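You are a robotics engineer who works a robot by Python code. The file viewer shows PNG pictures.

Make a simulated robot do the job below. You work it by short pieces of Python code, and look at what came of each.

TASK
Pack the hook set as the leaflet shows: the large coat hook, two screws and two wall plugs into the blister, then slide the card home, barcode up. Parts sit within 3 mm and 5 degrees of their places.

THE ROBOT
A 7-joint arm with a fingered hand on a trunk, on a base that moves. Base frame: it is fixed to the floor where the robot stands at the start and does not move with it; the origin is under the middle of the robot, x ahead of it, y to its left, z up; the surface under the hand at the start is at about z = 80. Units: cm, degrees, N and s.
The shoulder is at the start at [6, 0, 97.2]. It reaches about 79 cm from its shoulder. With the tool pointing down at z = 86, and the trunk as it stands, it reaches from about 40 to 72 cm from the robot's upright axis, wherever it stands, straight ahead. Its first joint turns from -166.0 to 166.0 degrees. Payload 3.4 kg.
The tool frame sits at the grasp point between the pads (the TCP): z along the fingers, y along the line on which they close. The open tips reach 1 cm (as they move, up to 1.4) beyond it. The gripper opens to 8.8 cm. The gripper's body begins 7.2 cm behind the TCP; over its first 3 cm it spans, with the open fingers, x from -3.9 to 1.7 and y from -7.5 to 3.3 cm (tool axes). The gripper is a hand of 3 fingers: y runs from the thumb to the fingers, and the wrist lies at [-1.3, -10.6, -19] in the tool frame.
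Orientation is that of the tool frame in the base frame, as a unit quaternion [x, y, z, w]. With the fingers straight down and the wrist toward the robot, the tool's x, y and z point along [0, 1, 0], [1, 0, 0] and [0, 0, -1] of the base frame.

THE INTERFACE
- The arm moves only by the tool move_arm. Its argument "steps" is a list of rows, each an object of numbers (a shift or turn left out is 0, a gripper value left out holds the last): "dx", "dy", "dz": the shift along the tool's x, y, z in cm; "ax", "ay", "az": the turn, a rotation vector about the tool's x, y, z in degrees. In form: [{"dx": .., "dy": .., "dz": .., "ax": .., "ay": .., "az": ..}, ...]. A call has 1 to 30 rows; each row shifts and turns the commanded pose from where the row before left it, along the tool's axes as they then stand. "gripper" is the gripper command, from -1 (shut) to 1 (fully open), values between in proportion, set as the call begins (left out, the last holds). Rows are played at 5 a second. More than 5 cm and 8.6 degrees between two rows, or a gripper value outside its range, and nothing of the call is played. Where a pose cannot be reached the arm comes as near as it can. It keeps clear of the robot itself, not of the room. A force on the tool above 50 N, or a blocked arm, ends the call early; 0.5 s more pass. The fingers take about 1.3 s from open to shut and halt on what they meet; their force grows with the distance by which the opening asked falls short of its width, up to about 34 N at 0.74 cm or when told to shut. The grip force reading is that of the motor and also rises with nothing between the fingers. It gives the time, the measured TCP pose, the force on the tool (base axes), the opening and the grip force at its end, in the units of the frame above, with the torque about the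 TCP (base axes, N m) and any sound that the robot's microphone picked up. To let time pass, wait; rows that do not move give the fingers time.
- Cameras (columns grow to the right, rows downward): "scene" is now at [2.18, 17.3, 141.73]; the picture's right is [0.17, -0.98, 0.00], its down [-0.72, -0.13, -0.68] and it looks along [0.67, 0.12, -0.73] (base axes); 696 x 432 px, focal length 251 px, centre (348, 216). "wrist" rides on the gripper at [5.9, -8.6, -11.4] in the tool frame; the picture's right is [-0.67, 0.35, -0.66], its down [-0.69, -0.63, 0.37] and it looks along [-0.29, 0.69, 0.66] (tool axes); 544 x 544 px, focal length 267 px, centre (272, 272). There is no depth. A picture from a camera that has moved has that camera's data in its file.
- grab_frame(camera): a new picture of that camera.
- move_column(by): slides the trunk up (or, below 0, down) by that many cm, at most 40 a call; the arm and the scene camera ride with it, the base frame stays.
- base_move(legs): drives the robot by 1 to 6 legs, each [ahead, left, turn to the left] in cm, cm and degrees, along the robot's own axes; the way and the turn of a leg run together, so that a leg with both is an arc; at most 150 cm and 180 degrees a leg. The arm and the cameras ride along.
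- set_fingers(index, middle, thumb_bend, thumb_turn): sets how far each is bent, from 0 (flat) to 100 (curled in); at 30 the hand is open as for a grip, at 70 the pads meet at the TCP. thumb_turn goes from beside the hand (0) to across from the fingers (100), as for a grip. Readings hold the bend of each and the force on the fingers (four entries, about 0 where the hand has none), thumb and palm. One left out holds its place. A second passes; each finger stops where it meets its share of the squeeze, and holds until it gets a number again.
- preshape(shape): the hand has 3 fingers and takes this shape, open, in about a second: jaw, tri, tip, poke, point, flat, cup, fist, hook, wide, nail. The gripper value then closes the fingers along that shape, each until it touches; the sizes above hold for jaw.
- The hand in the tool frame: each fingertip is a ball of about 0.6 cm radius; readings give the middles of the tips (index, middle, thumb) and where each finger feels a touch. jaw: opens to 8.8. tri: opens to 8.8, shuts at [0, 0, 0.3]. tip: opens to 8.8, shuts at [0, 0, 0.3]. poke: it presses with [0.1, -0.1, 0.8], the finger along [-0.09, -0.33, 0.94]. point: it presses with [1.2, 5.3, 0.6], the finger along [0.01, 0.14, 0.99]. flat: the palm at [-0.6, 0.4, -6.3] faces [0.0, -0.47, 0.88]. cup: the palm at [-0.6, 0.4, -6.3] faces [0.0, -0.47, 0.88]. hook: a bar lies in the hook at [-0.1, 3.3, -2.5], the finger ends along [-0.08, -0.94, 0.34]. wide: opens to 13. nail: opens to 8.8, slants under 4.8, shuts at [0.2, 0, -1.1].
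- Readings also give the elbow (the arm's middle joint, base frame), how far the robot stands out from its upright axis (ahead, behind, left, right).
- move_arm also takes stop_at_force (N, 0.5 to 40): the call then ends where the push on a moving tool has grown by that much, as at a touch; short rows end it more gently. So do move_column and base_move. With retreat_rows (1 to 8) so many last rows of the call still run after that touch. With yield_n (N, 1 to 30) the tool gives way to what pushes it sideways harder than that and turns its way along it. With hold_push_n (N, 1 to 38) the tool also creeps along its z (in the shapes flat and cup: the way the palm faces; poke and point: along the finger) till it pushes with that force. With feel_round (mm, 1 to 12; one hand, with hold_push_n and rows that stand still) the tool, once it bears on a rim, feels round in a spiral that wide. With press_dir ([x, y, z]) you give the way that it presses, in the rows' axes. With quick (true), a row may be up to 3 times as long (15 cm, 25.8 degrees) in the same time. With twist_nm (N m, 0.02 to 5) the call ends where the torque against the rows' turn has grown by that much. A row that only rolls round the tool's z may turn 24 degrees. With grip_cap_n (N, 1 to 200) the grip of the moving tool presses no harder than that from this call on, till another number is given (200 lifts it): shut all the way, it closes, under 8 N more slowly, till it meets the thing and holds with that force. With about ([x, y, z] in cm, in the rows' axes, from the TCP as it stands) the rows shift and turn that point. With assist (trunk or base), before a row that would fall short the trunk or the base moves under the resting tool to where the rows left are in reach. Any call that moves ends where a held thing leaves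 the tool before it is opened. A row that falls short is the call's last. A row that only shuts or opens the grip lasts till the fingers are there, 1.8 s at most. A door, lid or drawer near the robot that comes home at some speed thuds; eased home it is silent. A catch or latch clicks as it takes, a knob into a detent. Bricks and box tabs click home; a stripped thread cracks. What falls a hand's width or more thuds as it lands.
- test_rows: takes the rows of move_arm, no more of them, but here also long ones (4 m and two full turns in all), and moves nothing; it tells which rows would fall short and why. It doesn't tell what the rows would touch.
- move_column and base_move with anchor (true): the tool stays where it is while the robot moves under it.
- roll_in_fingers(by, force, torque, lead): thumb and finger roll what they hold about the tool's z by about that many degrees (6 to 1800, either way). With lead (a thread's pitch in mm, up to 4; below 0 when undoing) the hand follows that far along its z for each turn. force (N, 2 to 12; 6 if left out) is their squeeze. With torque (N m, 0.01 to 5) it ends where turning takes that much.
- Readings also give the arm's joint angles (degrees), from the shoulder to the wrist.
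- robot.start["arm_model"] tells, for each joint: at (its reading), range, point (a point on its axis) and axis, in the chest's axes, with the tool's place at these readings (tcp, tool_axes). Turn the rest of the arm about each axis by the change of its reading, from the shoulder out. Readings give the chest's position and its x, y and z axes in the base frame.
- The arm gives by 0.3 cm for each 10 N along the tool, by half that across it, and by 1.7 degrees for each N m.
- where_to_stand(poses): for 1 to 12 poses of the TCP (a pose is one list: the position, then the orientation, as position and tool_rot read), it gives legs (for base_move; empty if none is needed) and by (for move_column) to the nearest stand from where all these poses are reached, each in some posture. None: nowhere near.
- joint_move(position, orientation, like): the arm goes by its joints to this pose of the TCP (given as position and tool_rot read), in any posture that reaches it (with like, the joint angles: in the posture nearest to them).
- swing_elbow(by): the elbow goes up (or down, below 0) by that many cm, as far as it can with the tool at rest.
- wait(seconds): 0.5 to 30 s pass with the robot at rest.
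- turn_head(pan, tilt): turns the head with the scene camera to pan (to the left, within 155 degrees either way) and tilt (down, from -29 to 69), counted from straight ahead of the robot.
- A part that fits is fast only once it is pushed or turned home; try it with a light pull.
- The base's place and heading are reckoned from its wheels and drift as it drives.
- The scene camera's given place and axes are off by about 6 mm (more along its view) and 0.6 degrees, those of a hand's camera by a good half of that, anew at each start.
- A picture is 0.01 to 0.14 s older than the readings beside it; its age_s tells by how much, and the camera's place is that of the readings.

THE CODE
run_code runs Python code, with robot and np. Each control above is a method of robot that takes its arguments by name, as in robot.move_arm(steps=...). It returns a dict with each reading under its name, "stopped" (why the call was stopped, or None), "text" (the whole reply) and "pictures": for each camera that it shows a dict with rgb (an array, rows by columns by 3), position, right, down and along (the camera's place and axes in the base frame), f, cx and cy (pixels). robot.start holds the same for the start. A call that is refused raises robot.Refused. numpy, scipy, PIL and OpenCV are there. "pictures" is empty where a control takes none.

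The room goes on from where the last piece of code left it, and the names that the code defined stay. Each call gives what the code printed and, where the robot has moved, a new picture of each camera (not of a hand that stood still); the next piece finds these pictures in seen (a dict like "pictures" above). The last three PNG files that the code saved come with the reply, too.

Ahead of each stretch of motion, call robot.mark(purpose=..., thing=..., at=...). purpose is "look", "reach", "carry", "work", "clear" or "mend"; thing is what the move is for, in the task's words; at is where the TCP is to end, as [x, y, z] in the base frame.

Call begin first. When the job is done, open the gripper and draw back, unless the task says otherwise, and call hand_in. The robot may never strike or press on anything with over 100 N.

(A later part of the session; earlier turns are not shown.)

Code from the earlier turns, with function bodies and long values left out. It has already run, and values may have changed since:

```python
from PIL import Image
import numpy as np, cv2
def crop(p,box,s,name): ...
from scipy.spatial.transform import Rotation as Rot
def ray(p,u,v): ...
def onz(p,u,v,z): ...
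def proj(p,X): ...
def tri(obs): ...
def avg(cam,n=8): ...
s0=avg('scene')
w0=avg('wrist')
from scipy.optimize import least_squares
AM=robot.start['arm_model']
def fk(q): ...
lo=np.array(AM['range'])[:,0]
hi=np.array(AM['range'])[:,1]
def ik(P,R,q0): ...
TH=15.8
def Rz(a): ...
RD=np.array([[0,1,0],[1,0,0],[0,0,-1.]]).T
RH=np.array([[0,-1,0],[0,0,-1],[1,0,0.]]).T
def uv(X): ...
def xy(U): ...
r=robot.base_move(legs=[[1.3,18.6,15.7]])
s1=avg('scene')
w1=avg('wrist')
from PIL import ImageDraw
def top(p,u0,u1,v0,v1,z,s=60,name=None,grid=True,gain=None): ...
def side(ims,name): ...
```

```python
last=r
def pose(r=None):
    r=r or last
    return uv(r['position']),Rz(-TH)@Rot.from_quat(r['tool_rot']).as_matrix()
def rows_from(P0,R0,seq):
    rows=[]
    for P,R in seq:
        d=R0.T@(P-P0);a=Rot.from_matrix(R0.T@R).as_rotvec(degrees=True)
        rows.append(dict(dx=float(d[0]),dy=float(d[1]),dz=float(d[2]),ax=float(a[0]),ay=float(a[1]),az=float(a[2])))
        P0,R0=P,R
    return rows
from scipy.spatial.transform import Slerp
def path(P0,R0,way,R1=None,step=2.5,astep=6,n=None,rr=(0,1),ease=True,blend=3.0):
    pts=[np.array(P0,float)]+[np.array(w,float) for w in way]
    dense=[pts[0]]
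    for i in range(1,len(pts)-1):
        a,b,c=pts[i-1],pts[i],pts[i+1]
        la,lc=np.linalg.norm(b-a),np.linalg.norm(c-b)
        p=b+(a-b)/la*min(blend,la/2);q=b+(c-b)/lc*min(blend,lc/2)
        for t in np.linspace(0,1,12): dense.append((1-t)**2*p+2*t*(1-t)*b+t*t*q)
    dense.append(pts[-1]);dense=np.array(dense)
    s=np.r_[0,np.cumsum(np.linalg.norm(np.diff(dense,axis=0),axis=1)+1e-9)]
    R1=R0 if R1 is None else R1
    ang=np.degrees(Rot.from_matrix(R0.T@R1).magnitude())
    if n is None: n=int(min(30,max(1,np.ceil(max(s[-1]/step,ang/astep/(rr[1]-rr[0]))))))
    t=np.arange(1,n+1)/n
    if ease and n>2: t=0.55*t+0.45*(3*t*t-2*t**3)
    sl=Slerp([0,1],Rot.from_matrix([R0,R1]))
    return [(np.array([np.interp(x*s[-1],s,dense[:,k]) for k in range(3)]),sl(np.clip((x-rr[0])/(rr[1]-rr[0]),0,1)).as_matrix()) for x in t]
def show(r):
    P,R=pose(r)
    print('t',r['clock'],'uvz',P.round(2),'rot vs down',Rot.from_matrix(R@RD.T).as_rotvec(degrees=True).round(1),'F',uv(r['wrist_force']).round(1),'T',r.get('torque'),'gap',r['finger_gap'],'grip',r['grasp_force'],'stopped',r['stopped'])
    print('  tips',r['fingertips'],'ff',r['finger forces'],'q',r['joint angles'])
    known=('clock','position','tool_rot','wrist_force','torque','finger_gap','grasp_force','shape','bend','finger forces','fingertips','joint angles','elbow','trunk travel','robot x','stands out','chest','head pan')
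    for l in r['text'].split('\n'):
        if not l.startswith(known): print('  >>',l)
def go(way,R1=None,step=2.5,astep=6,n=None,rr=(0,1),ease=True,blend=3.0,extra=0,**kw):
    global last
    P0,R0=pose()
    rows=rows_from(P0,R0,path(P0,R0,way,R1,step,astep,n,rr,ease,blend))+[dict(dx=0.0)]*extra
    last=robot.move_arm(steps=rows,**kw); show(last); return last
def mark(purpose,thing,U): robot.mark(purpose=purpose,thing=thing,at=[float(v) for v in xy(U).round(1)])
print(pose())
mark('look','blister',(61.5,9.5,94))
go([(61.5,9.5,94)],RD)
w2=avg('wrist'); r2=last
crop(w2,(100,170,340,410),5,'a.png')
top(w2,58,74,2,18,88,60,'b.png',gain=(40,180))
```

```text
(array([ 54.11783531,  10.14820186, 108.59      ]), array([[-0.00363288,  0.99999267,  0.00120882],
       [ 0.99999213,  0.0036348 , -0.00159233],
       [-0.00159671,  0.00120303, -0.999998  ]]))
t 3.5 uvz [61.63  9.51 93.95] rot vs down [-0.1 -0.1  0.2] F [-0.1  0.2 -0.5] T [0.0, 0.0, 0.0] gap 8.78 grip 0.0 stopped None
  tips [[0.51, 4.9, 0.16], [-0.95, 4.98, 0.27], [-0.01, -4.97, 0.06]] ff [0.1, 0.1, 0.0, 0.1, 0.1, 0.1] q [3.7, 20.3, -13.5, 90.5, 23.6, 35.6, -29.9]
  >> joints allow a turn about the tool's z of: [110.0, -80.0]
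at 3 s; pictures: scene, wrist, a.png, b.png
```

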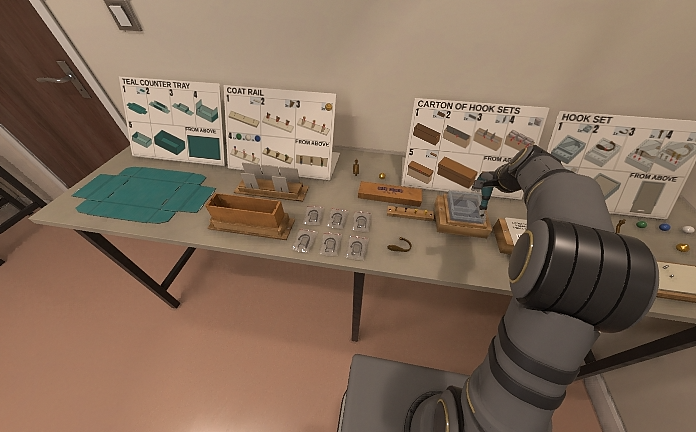

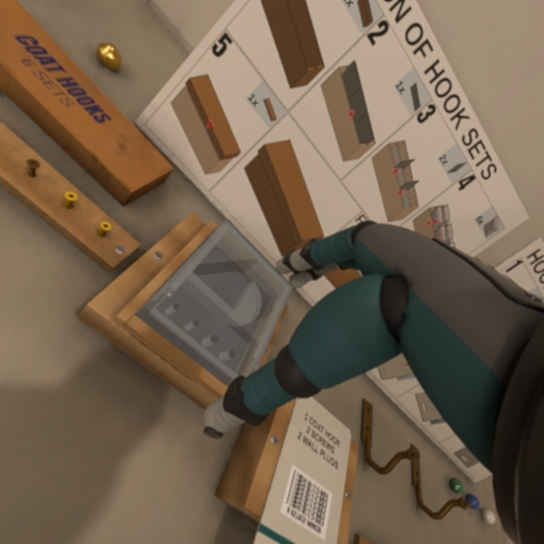

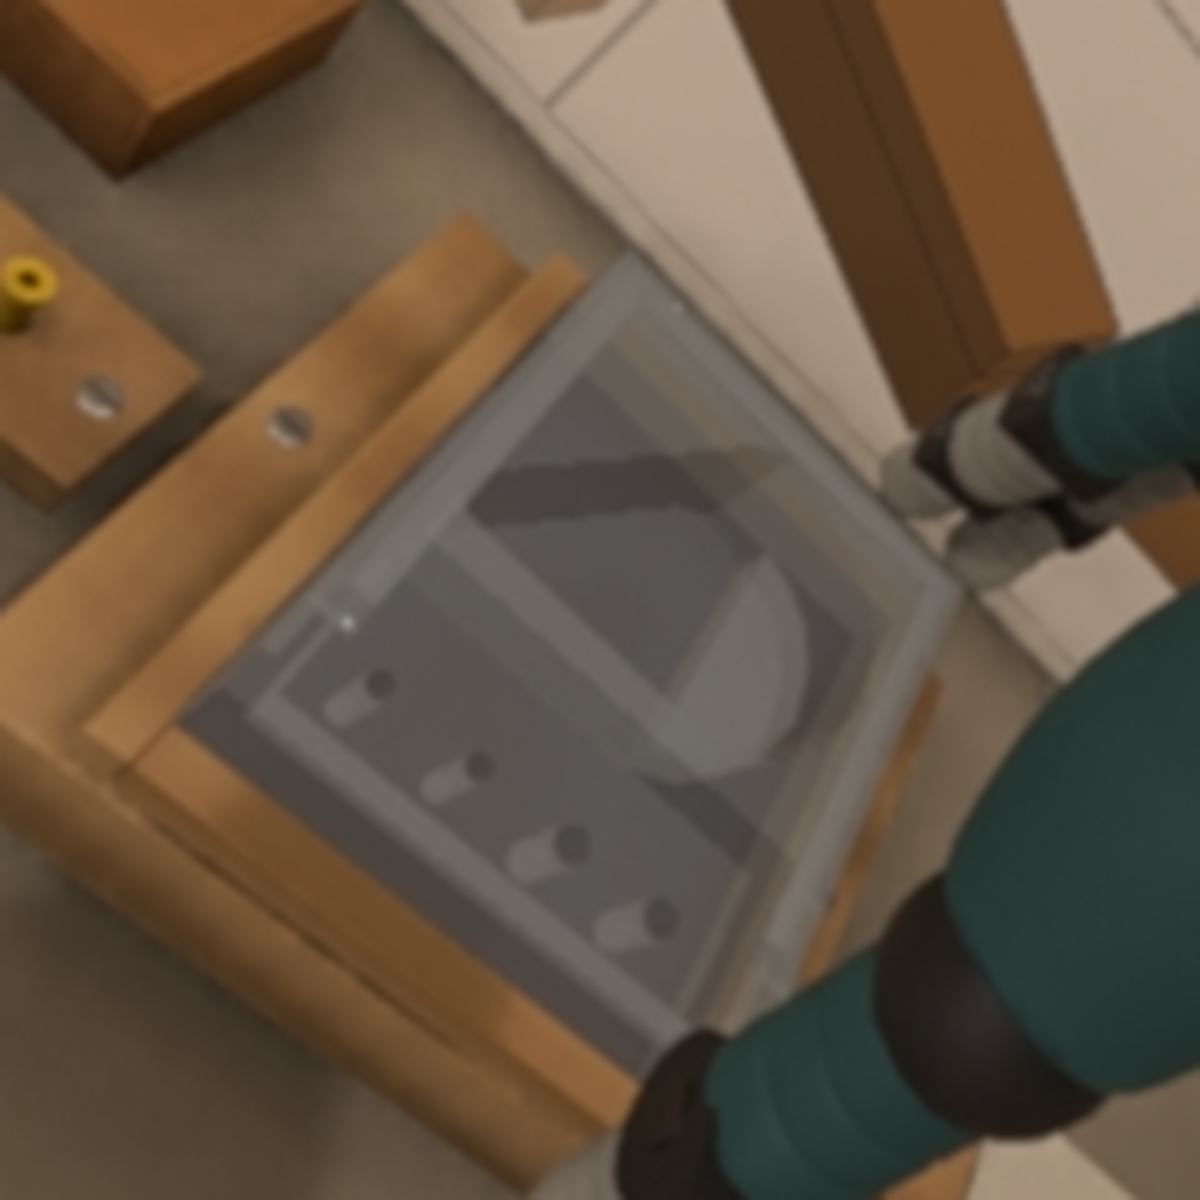

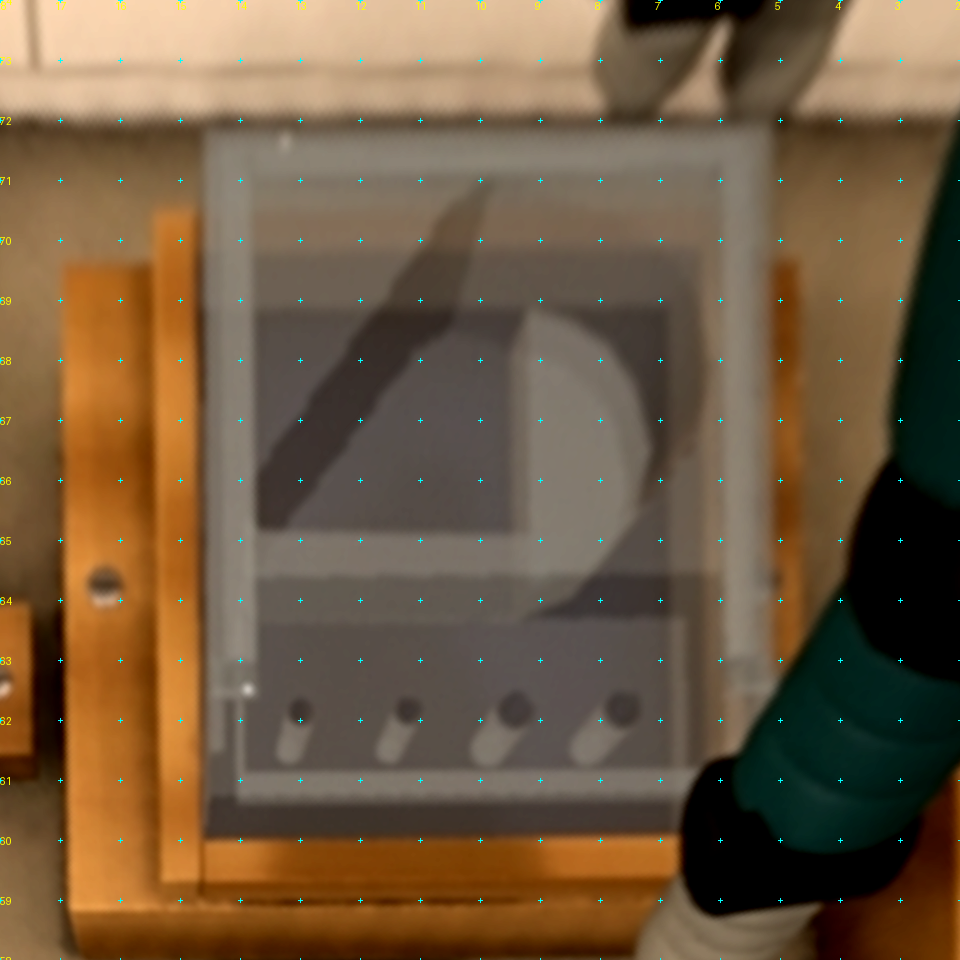

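```python
def cw(o,s,x,y): return (o[0]+x/s,o[1]+y/s)
pairs={'h1':((531,747),(380,684)),'h2':((589,797),(480,766)),'h3':((645,842),(571,843)),'h4':((700,888),(660,917)),
'h1b':((511,762),(340,711)),'h4b':((676,903),(614,937)),
'jigscrewL':((480,597),(290,427)),'holder screw':((362,577),(100,397)),'plug2':((325,509),(30,279)),
'FL':((688,482),(632,247)),'FR':((915,692),(962,592)),'jigFL':((598,451),(466,212)),'halfmoon top':((793,672),(768,557)),'halfmoon corner':((706,768),(672,706)),'frontL':((455,760),(247,712))}
for n,(a,b) in pairs.items():
    X,e=tri([(w1,*cw((60,150),5,*a)),(w2,*cw((100,170),5,*b))]);print(n,uv(X).round(2),e)
def enh(p,box,s,name,lo=60,hi=135):
    im=Image.fromarray(p['rgb']).crop(box);im=im.resize((im.width*s,im.height*s),Image.BICUBIC)
    a=np.clip((np.array(im).astype(float)-lo)*255/(hi-lo),0,255).astype(np.uint8);Image.fromarray(a).save(name)
w2=avg('wrist',24); s2=avg('scene')
enh(w2,(130,212,300,382),7,'a.png')
crop(s2,(555,108,696,222),9,'b.png')
```

```text
h1 [62.95 12.77 86.37] [array([ 0.1, -0.1]), array([-0.2,  0.3])]
h2 [63.17 10.7  85.95] [array([ 0.3, -0.3]), array([-0.4,  0.5])]
h3 [63.24  8.71 85.87] [array([ 0.2, -0.2]), array([-0.2,  0.3])]
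h4 [63.3   6.65 85.77] [array([ 0.2, -0.2]), array([-0.3,  0.3])]
h1b [63.03 12.75 84.77] [array([-0.,  0.]), array([ 0.1, -0. ])]
h4b [63.23  6.58 84.3 ] [array([ 0.2, -0.2]), array([-0.3,  0.3])]
jigscrewL [65.72 16.38 85.61] [array([0.2, 0. ]), array([-0.2,  0. ])]
holder screw [66.16 19.1  81.48] [array([ 0.5, -0.2]), array([-0.7,  0.4])]
plug2 [66.21 20.99 82.92] [array([ 0.3, -0.1]), array([-0.4,  0.2])]
FL [71.16 14.65 88.68] [array([0.2, 0.2]), array([-0.3, -0.2])]
FR [72.07  5.06 87.8 ] [array([0. , 0.1]), array([-0. , -0.1])]
jigFL [73.07 17.19 84.32] [array([-0.3, -0.1]), array([0.4, 0.3])]
halfmoon top [71.51  8.03 84.97] [array([ 0. , -0.2]), array([0. , 0.3])]
halfmoon corner [65.43  8.94 87.3 ] [array([ 0.2, -0.7]), array([-0.3,  1.2])]
frontL [61.55 13.91 85.96] [array([0.2, 0. ]), array([-0.4,  0. ])]
at 3 s; pictures: a.png, b.png
```

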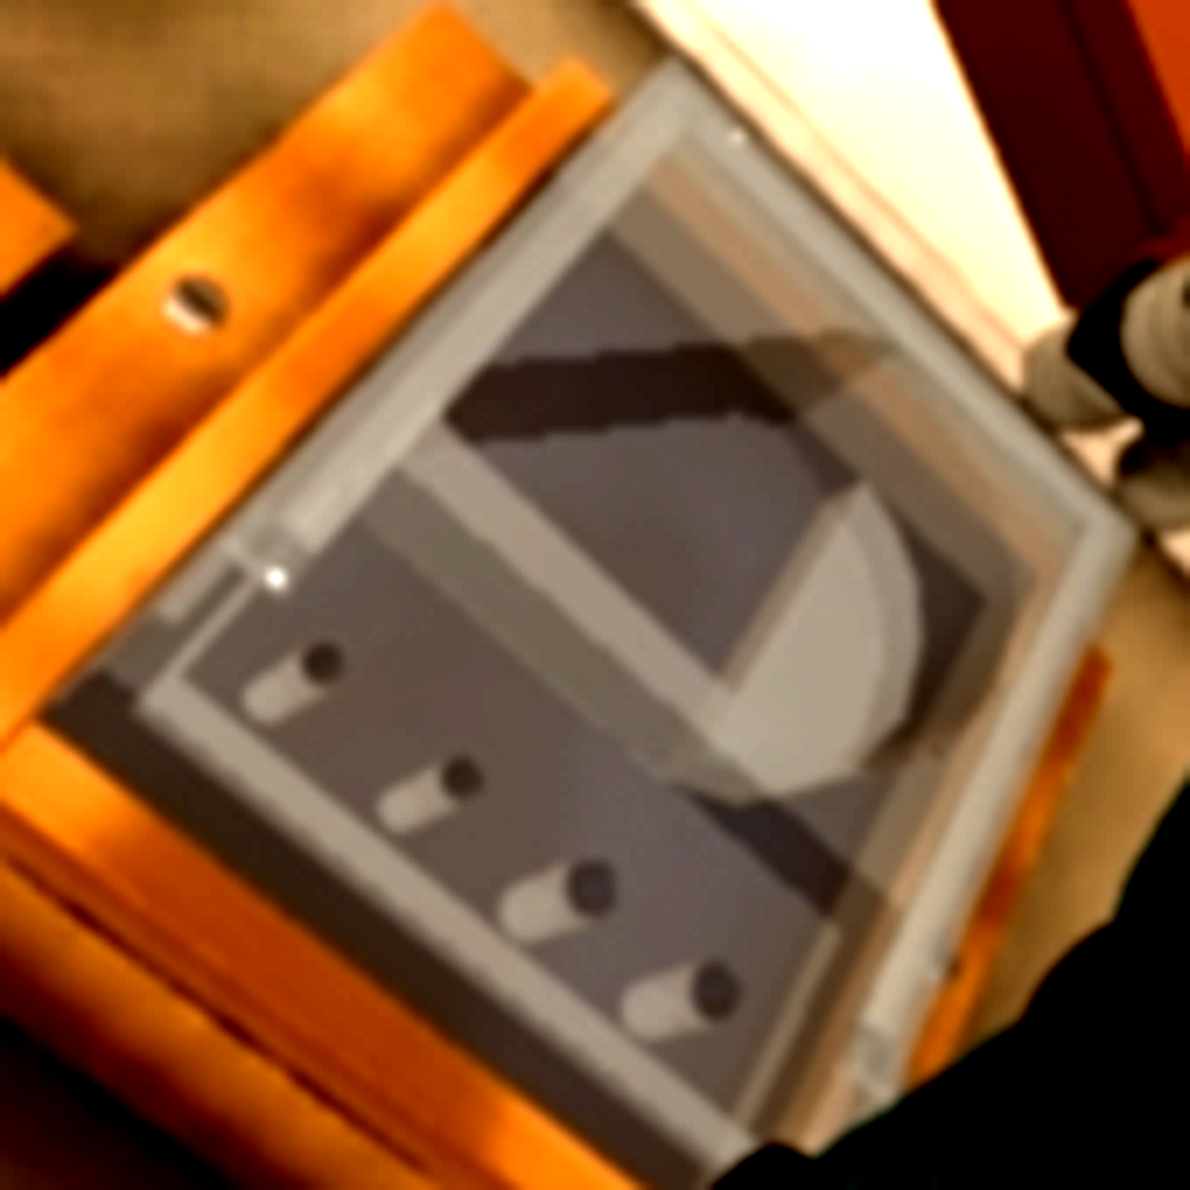

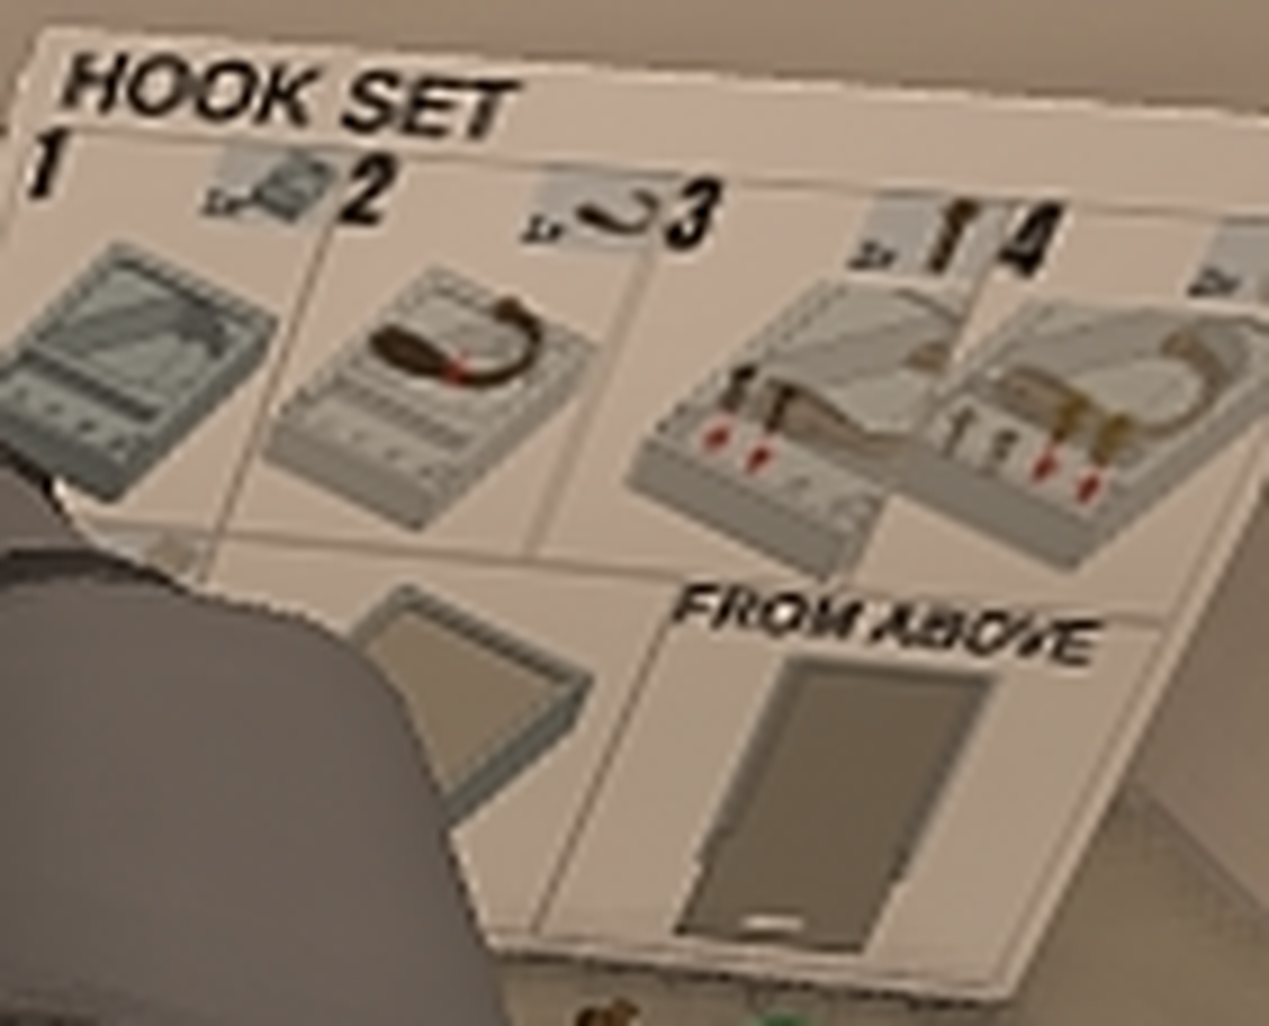

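```python
mark('reach','large coat hook',(51.7,25.5,87.5))
go([(56,19,92),(51.7,25.5,87.5)],RD,gripper=-0.35)
w3=avg('wrist',16); r3=last
crop(w3,(120,210,300,390),6,'a.png')
top(w3,48,58,23,35,81,80,'b.png')
```

```text
t 5.8 uvz [51.48 25.58 87.56] rot vs down [ 0.2 -0.  -0.4] F [ 0.7 -1.2 -0.2] T [0.0, 0.03, 0.01] gap 2.84 grip 0.1 stopped None
  tips [[0.48, 2.02, 0.29], [-0.91, 2.0, 0.2], [-0.02, -2.07, 0.29]] ff [0.1, 0.1, 0.0, 0.0, 0.0, 0.0] q [-24.2, 3.2, -14.7, 124.8, -18.8, 16.5, 26.7]
  >> joints allow a turn about the tool's z of: [0.0, 0.0]
at 6 s; pictures: scene, wrist, a.png, b.png
```

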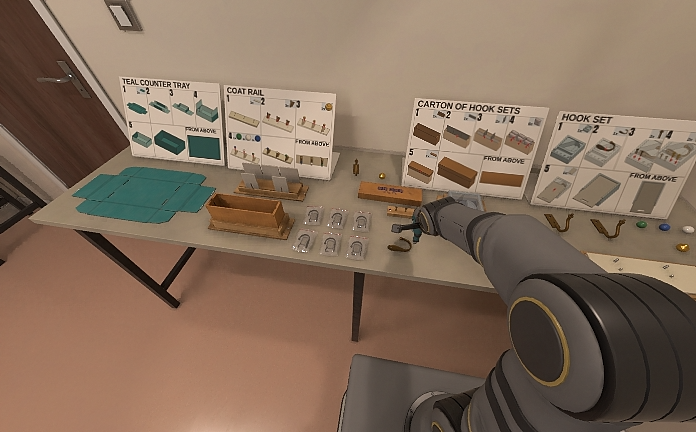

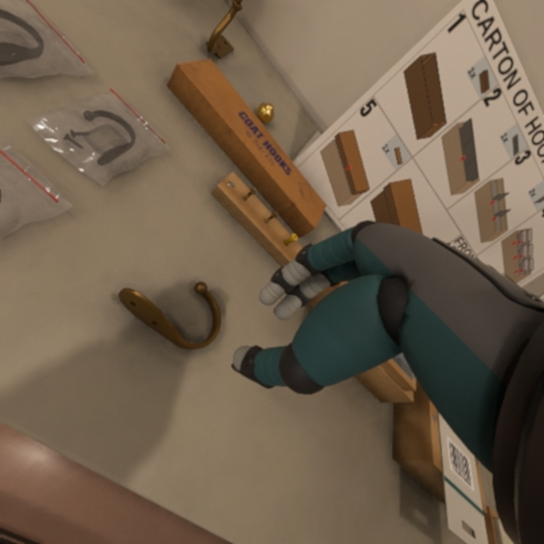

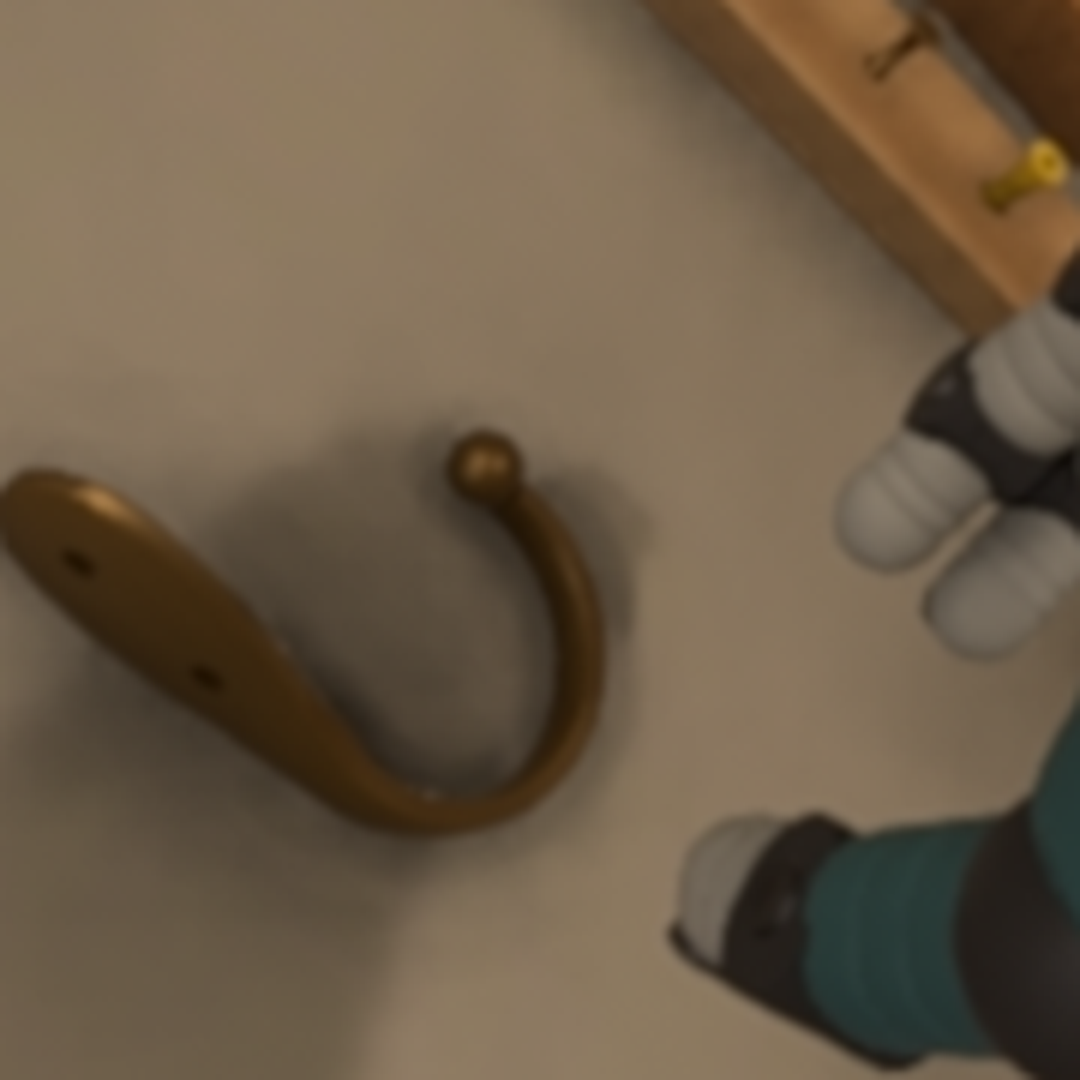

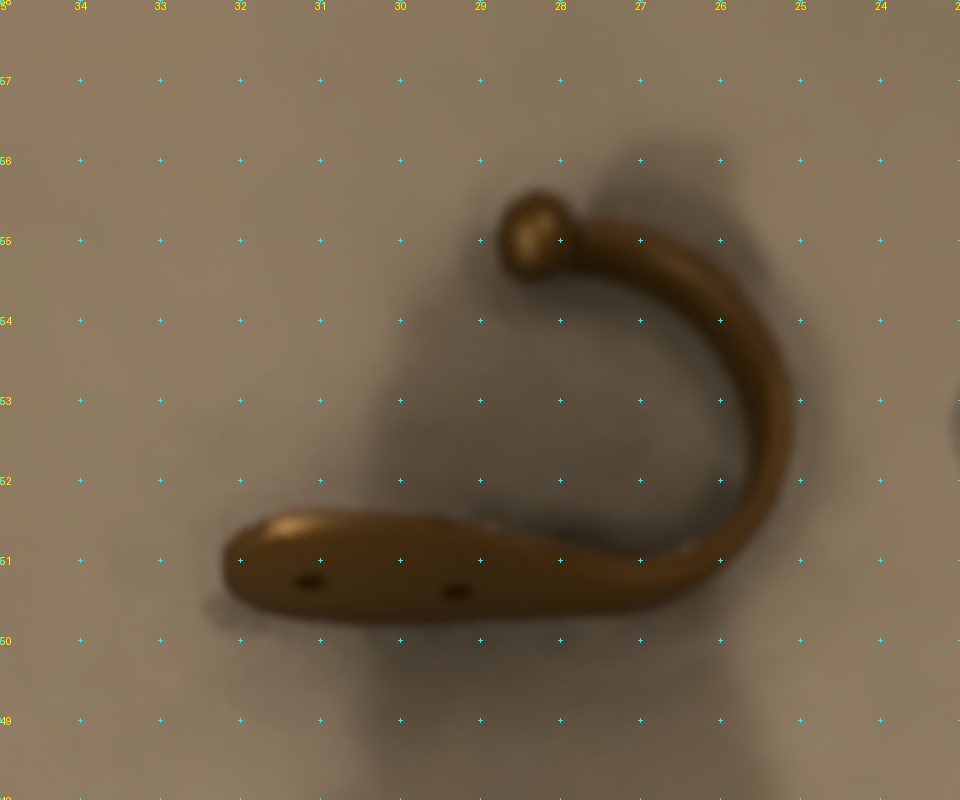

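```python
def tool2base(r,X): return np.array(r['position'])+np.atleast_2d(X)@Rot.from_quat(r['tool_rot']).as_matrix().T
def sph(p,C,rad):
    d=C-np.array(p['position']);L=np.linalg.norm(d);d=d/L
    a=np.cross(d,[0.3,0.5,0.8]);a/=np.linalg.norm(a);b=np.cross(d,a)
    t=np.linspace(0,2*np.pi,40)[:,None]
    return proj(p,C-d*rad*rad/L+rad*np.sqrt(1-(rad/L)**2)*(np.cos(t)*a+np.sin(t)*b))
def view(p,c,half,s,pts=(),lines=(),gain=None):
    x0,y0=int(round(c[0]-half)),int(round(c[1]-half))
    im=Image.fromarray(p['rgb']).crop((x0,y0,x0+2*half,y0+2*half)).resize((2*half*s,2*half*s),Image.BICUBIC)
    if gain: im=Image.fromarray(np.clip((np.array(im).astype(float)-gain[0])*255/(gain[1]-gain[0]),0,255).astype(np.uint8))
    d=ImageDraw.Draw(im)
    for L in lines:
        L=(np.array(L)-[x0,y0])*s
        d.line([tuple(q) for q in L],fill=(255,0,0))
    for q in pts:
        x,y=(q[0]-x0)*s,(q[1]-y0)*s;d.line([x-5,y,x+5,y],fill=(0,255,0));d.line([x,y-5,x,y+5],fill=(0,255,0))
    d.text((2,2),f"{x0},{y0} x{s}",fill=(255,255,0))
    return im
for nm,p,rr_ in (('a.png',w2,r2),('b.png',w3,r3)):
    T=tool2base(rr_,rr_['fingertips']);c=proj(p,T);print(c)
    side([view(p,(c[0]+c[1])/2,25,12,c,[sph(p,t,0.6) for t in T]),view(p,c[2],25,12,c,[sph(p,t,0.6) for t in T])],nm)
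for p,rr_ in ((w0,robot.start),(w1,r),(w2,r2),(w3,r3)):
    R=Rot.from_quat(rr_['tool_rot']).as_matrix()
    print((R.T@(p['position']-np.array(rr_['position']))).round(3),(R.T@p['right']).round(4),(R.T@p['along']).round(4))
```

```text
[[283.20049181 265.14660928]
 [296.13678111 279.37085713]
 [219.79043282 412.37197078]]
[[263.54810091 295.68497413]
 [279.23696571 310.02487263]
 [240.73922094 356.51074001]]
[  5.96  -8.47 -11.34] [-0.6696  0.3493 -0.6555] [-0.2842  0.6949  0.6605]
[  5.804  -8.459 -11.519] [-0.671   0.3486 -0.6543] [-0.2858  0.6928  0.6622]
[  5.909  -8.388 -11.27 ] [-0.671   0.3482 -0.6546] [-0.2842  0.6946  0.6609]
[  5.87   -8.364 -11.537] [-0.6683  0.3502 -0.6563] [-0.2857  0.6938  0.6612]
at 6 s; pictures: a.png, b.png
```

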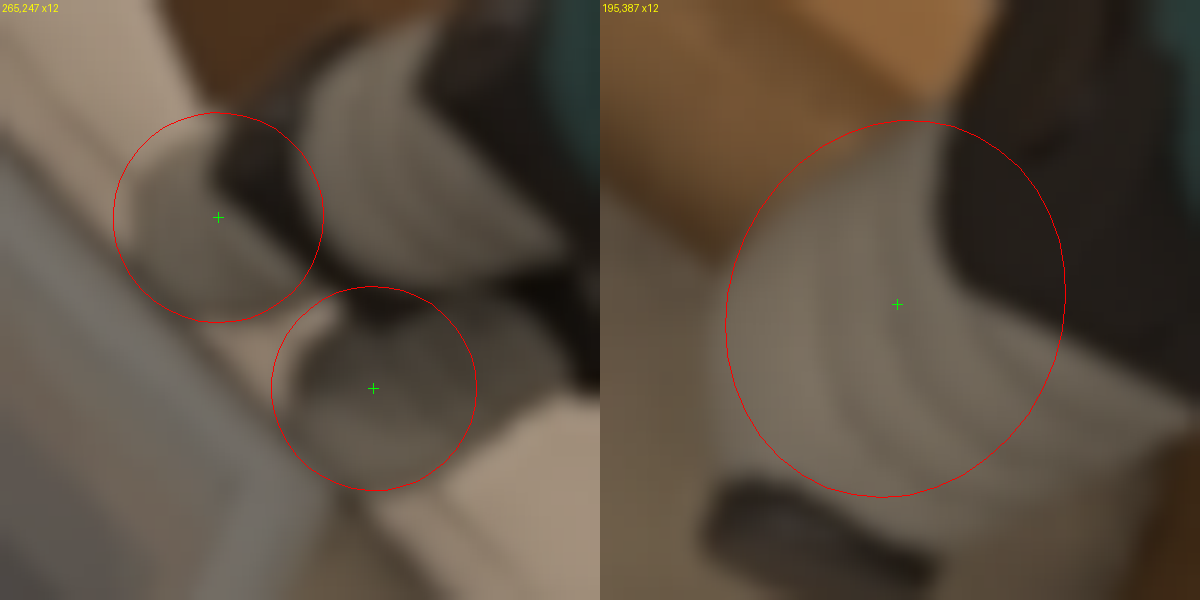

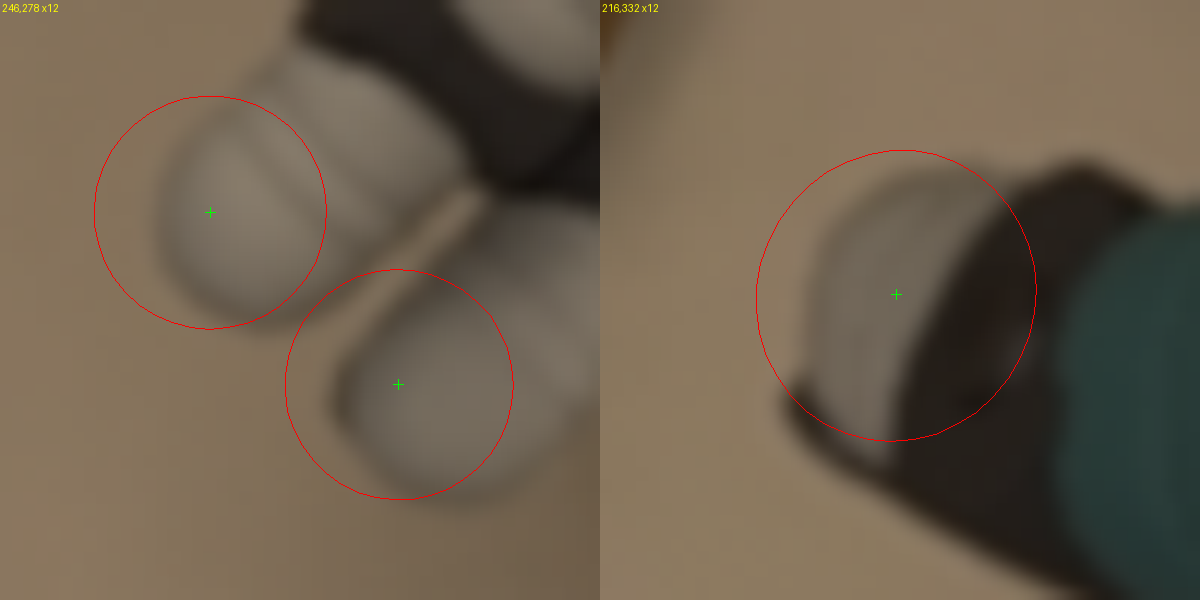

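```python
s3=avg('scene')
for s in (s1,s2,s3): print(s['position'],s['along'])
for rr_,p in ((robot.start,w0),(r,w1),(r2,w2),(r3,w3)):
    C=np.array(rr_['chest axes']).T;c=np.array(rr_['chest position'])
    P,R,_=fk(rr_['joint angles'])
    Rt=Rot.from_quat(rr_['tool_rot']).as_matrix()
    print(c,'fk',uv(c+C@P).round(2),'read',uv(rr_['position']).round(2),'cam',uv(p['position']-Rt@np.array([5.886,-8.42,-11.42])).round(2),Rot.from_matrix((C@R)@Rt.T).as_rotvec(degrees=True).round(2))
def sheet(items,name,half=12,s=10,cols=5,gain=None):
    ims=[]
    for lab,p,c in items:
        im=view(p,c,half,s,[c],gain=gain);ImageDraw.Draw(im).text((2,14),lab,fill=(255,255,255));ims.append(im)
    w=2*half*s;o=Image.new('RGB',(w*cols,w*((len(ims)+cols-1)//cols)))
    for i,im in enumerate(ims):o.paste(im,(w*(i%cols),w*(i//cols)))
    o.save(name)
crop(w3,(160,40,400,280),5,'a.png')
crop(w2,(0,30,240,270),5,'b.png')
crop(w1,(0,70,240,310),5,'c.png')
```

```text
[ -3.96  36.28 141.75] [ 0.6125  0.2991 -0.7317]
[ -3.93  36.37 141.73] [ 0.6126  0.2983 -0.732 ]
[ -3.98  36.39 141.73] [ 0.6128  0.2982 -0.7318]
[1.000e-02 3.000e-02 9.713e+01] fk [ 45.89 -22.14 108.59] read [ 45.73 -22.   108.67] cam [ 45.7  -21.92 108.59] [ 0.06  0.1  -0.09]
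[-1.34 19.16 97.12] fk [ 54.16  10.12 108.59] read [ 54.12  10.15 108.59] cam [ 54.08  10.07 108.69] [ 0.08  0.11 -0.02]
[-1.33 19.21 97.12] fk [61.62  9.53 93.9 ] read [61.63  9.51 93.95] cam [61.66  9.53 93.8 ] [ 0.07  0.1  -0.11]
[-1.38 19.2  97.16] fk [51.47 25.51 87.64] read [51.48 25.58 87.56] cam [51.54 25.56 87.68] [-0.07  0.11  0.04]
at 6 s; pictures: a.png, b.png, c.png
```

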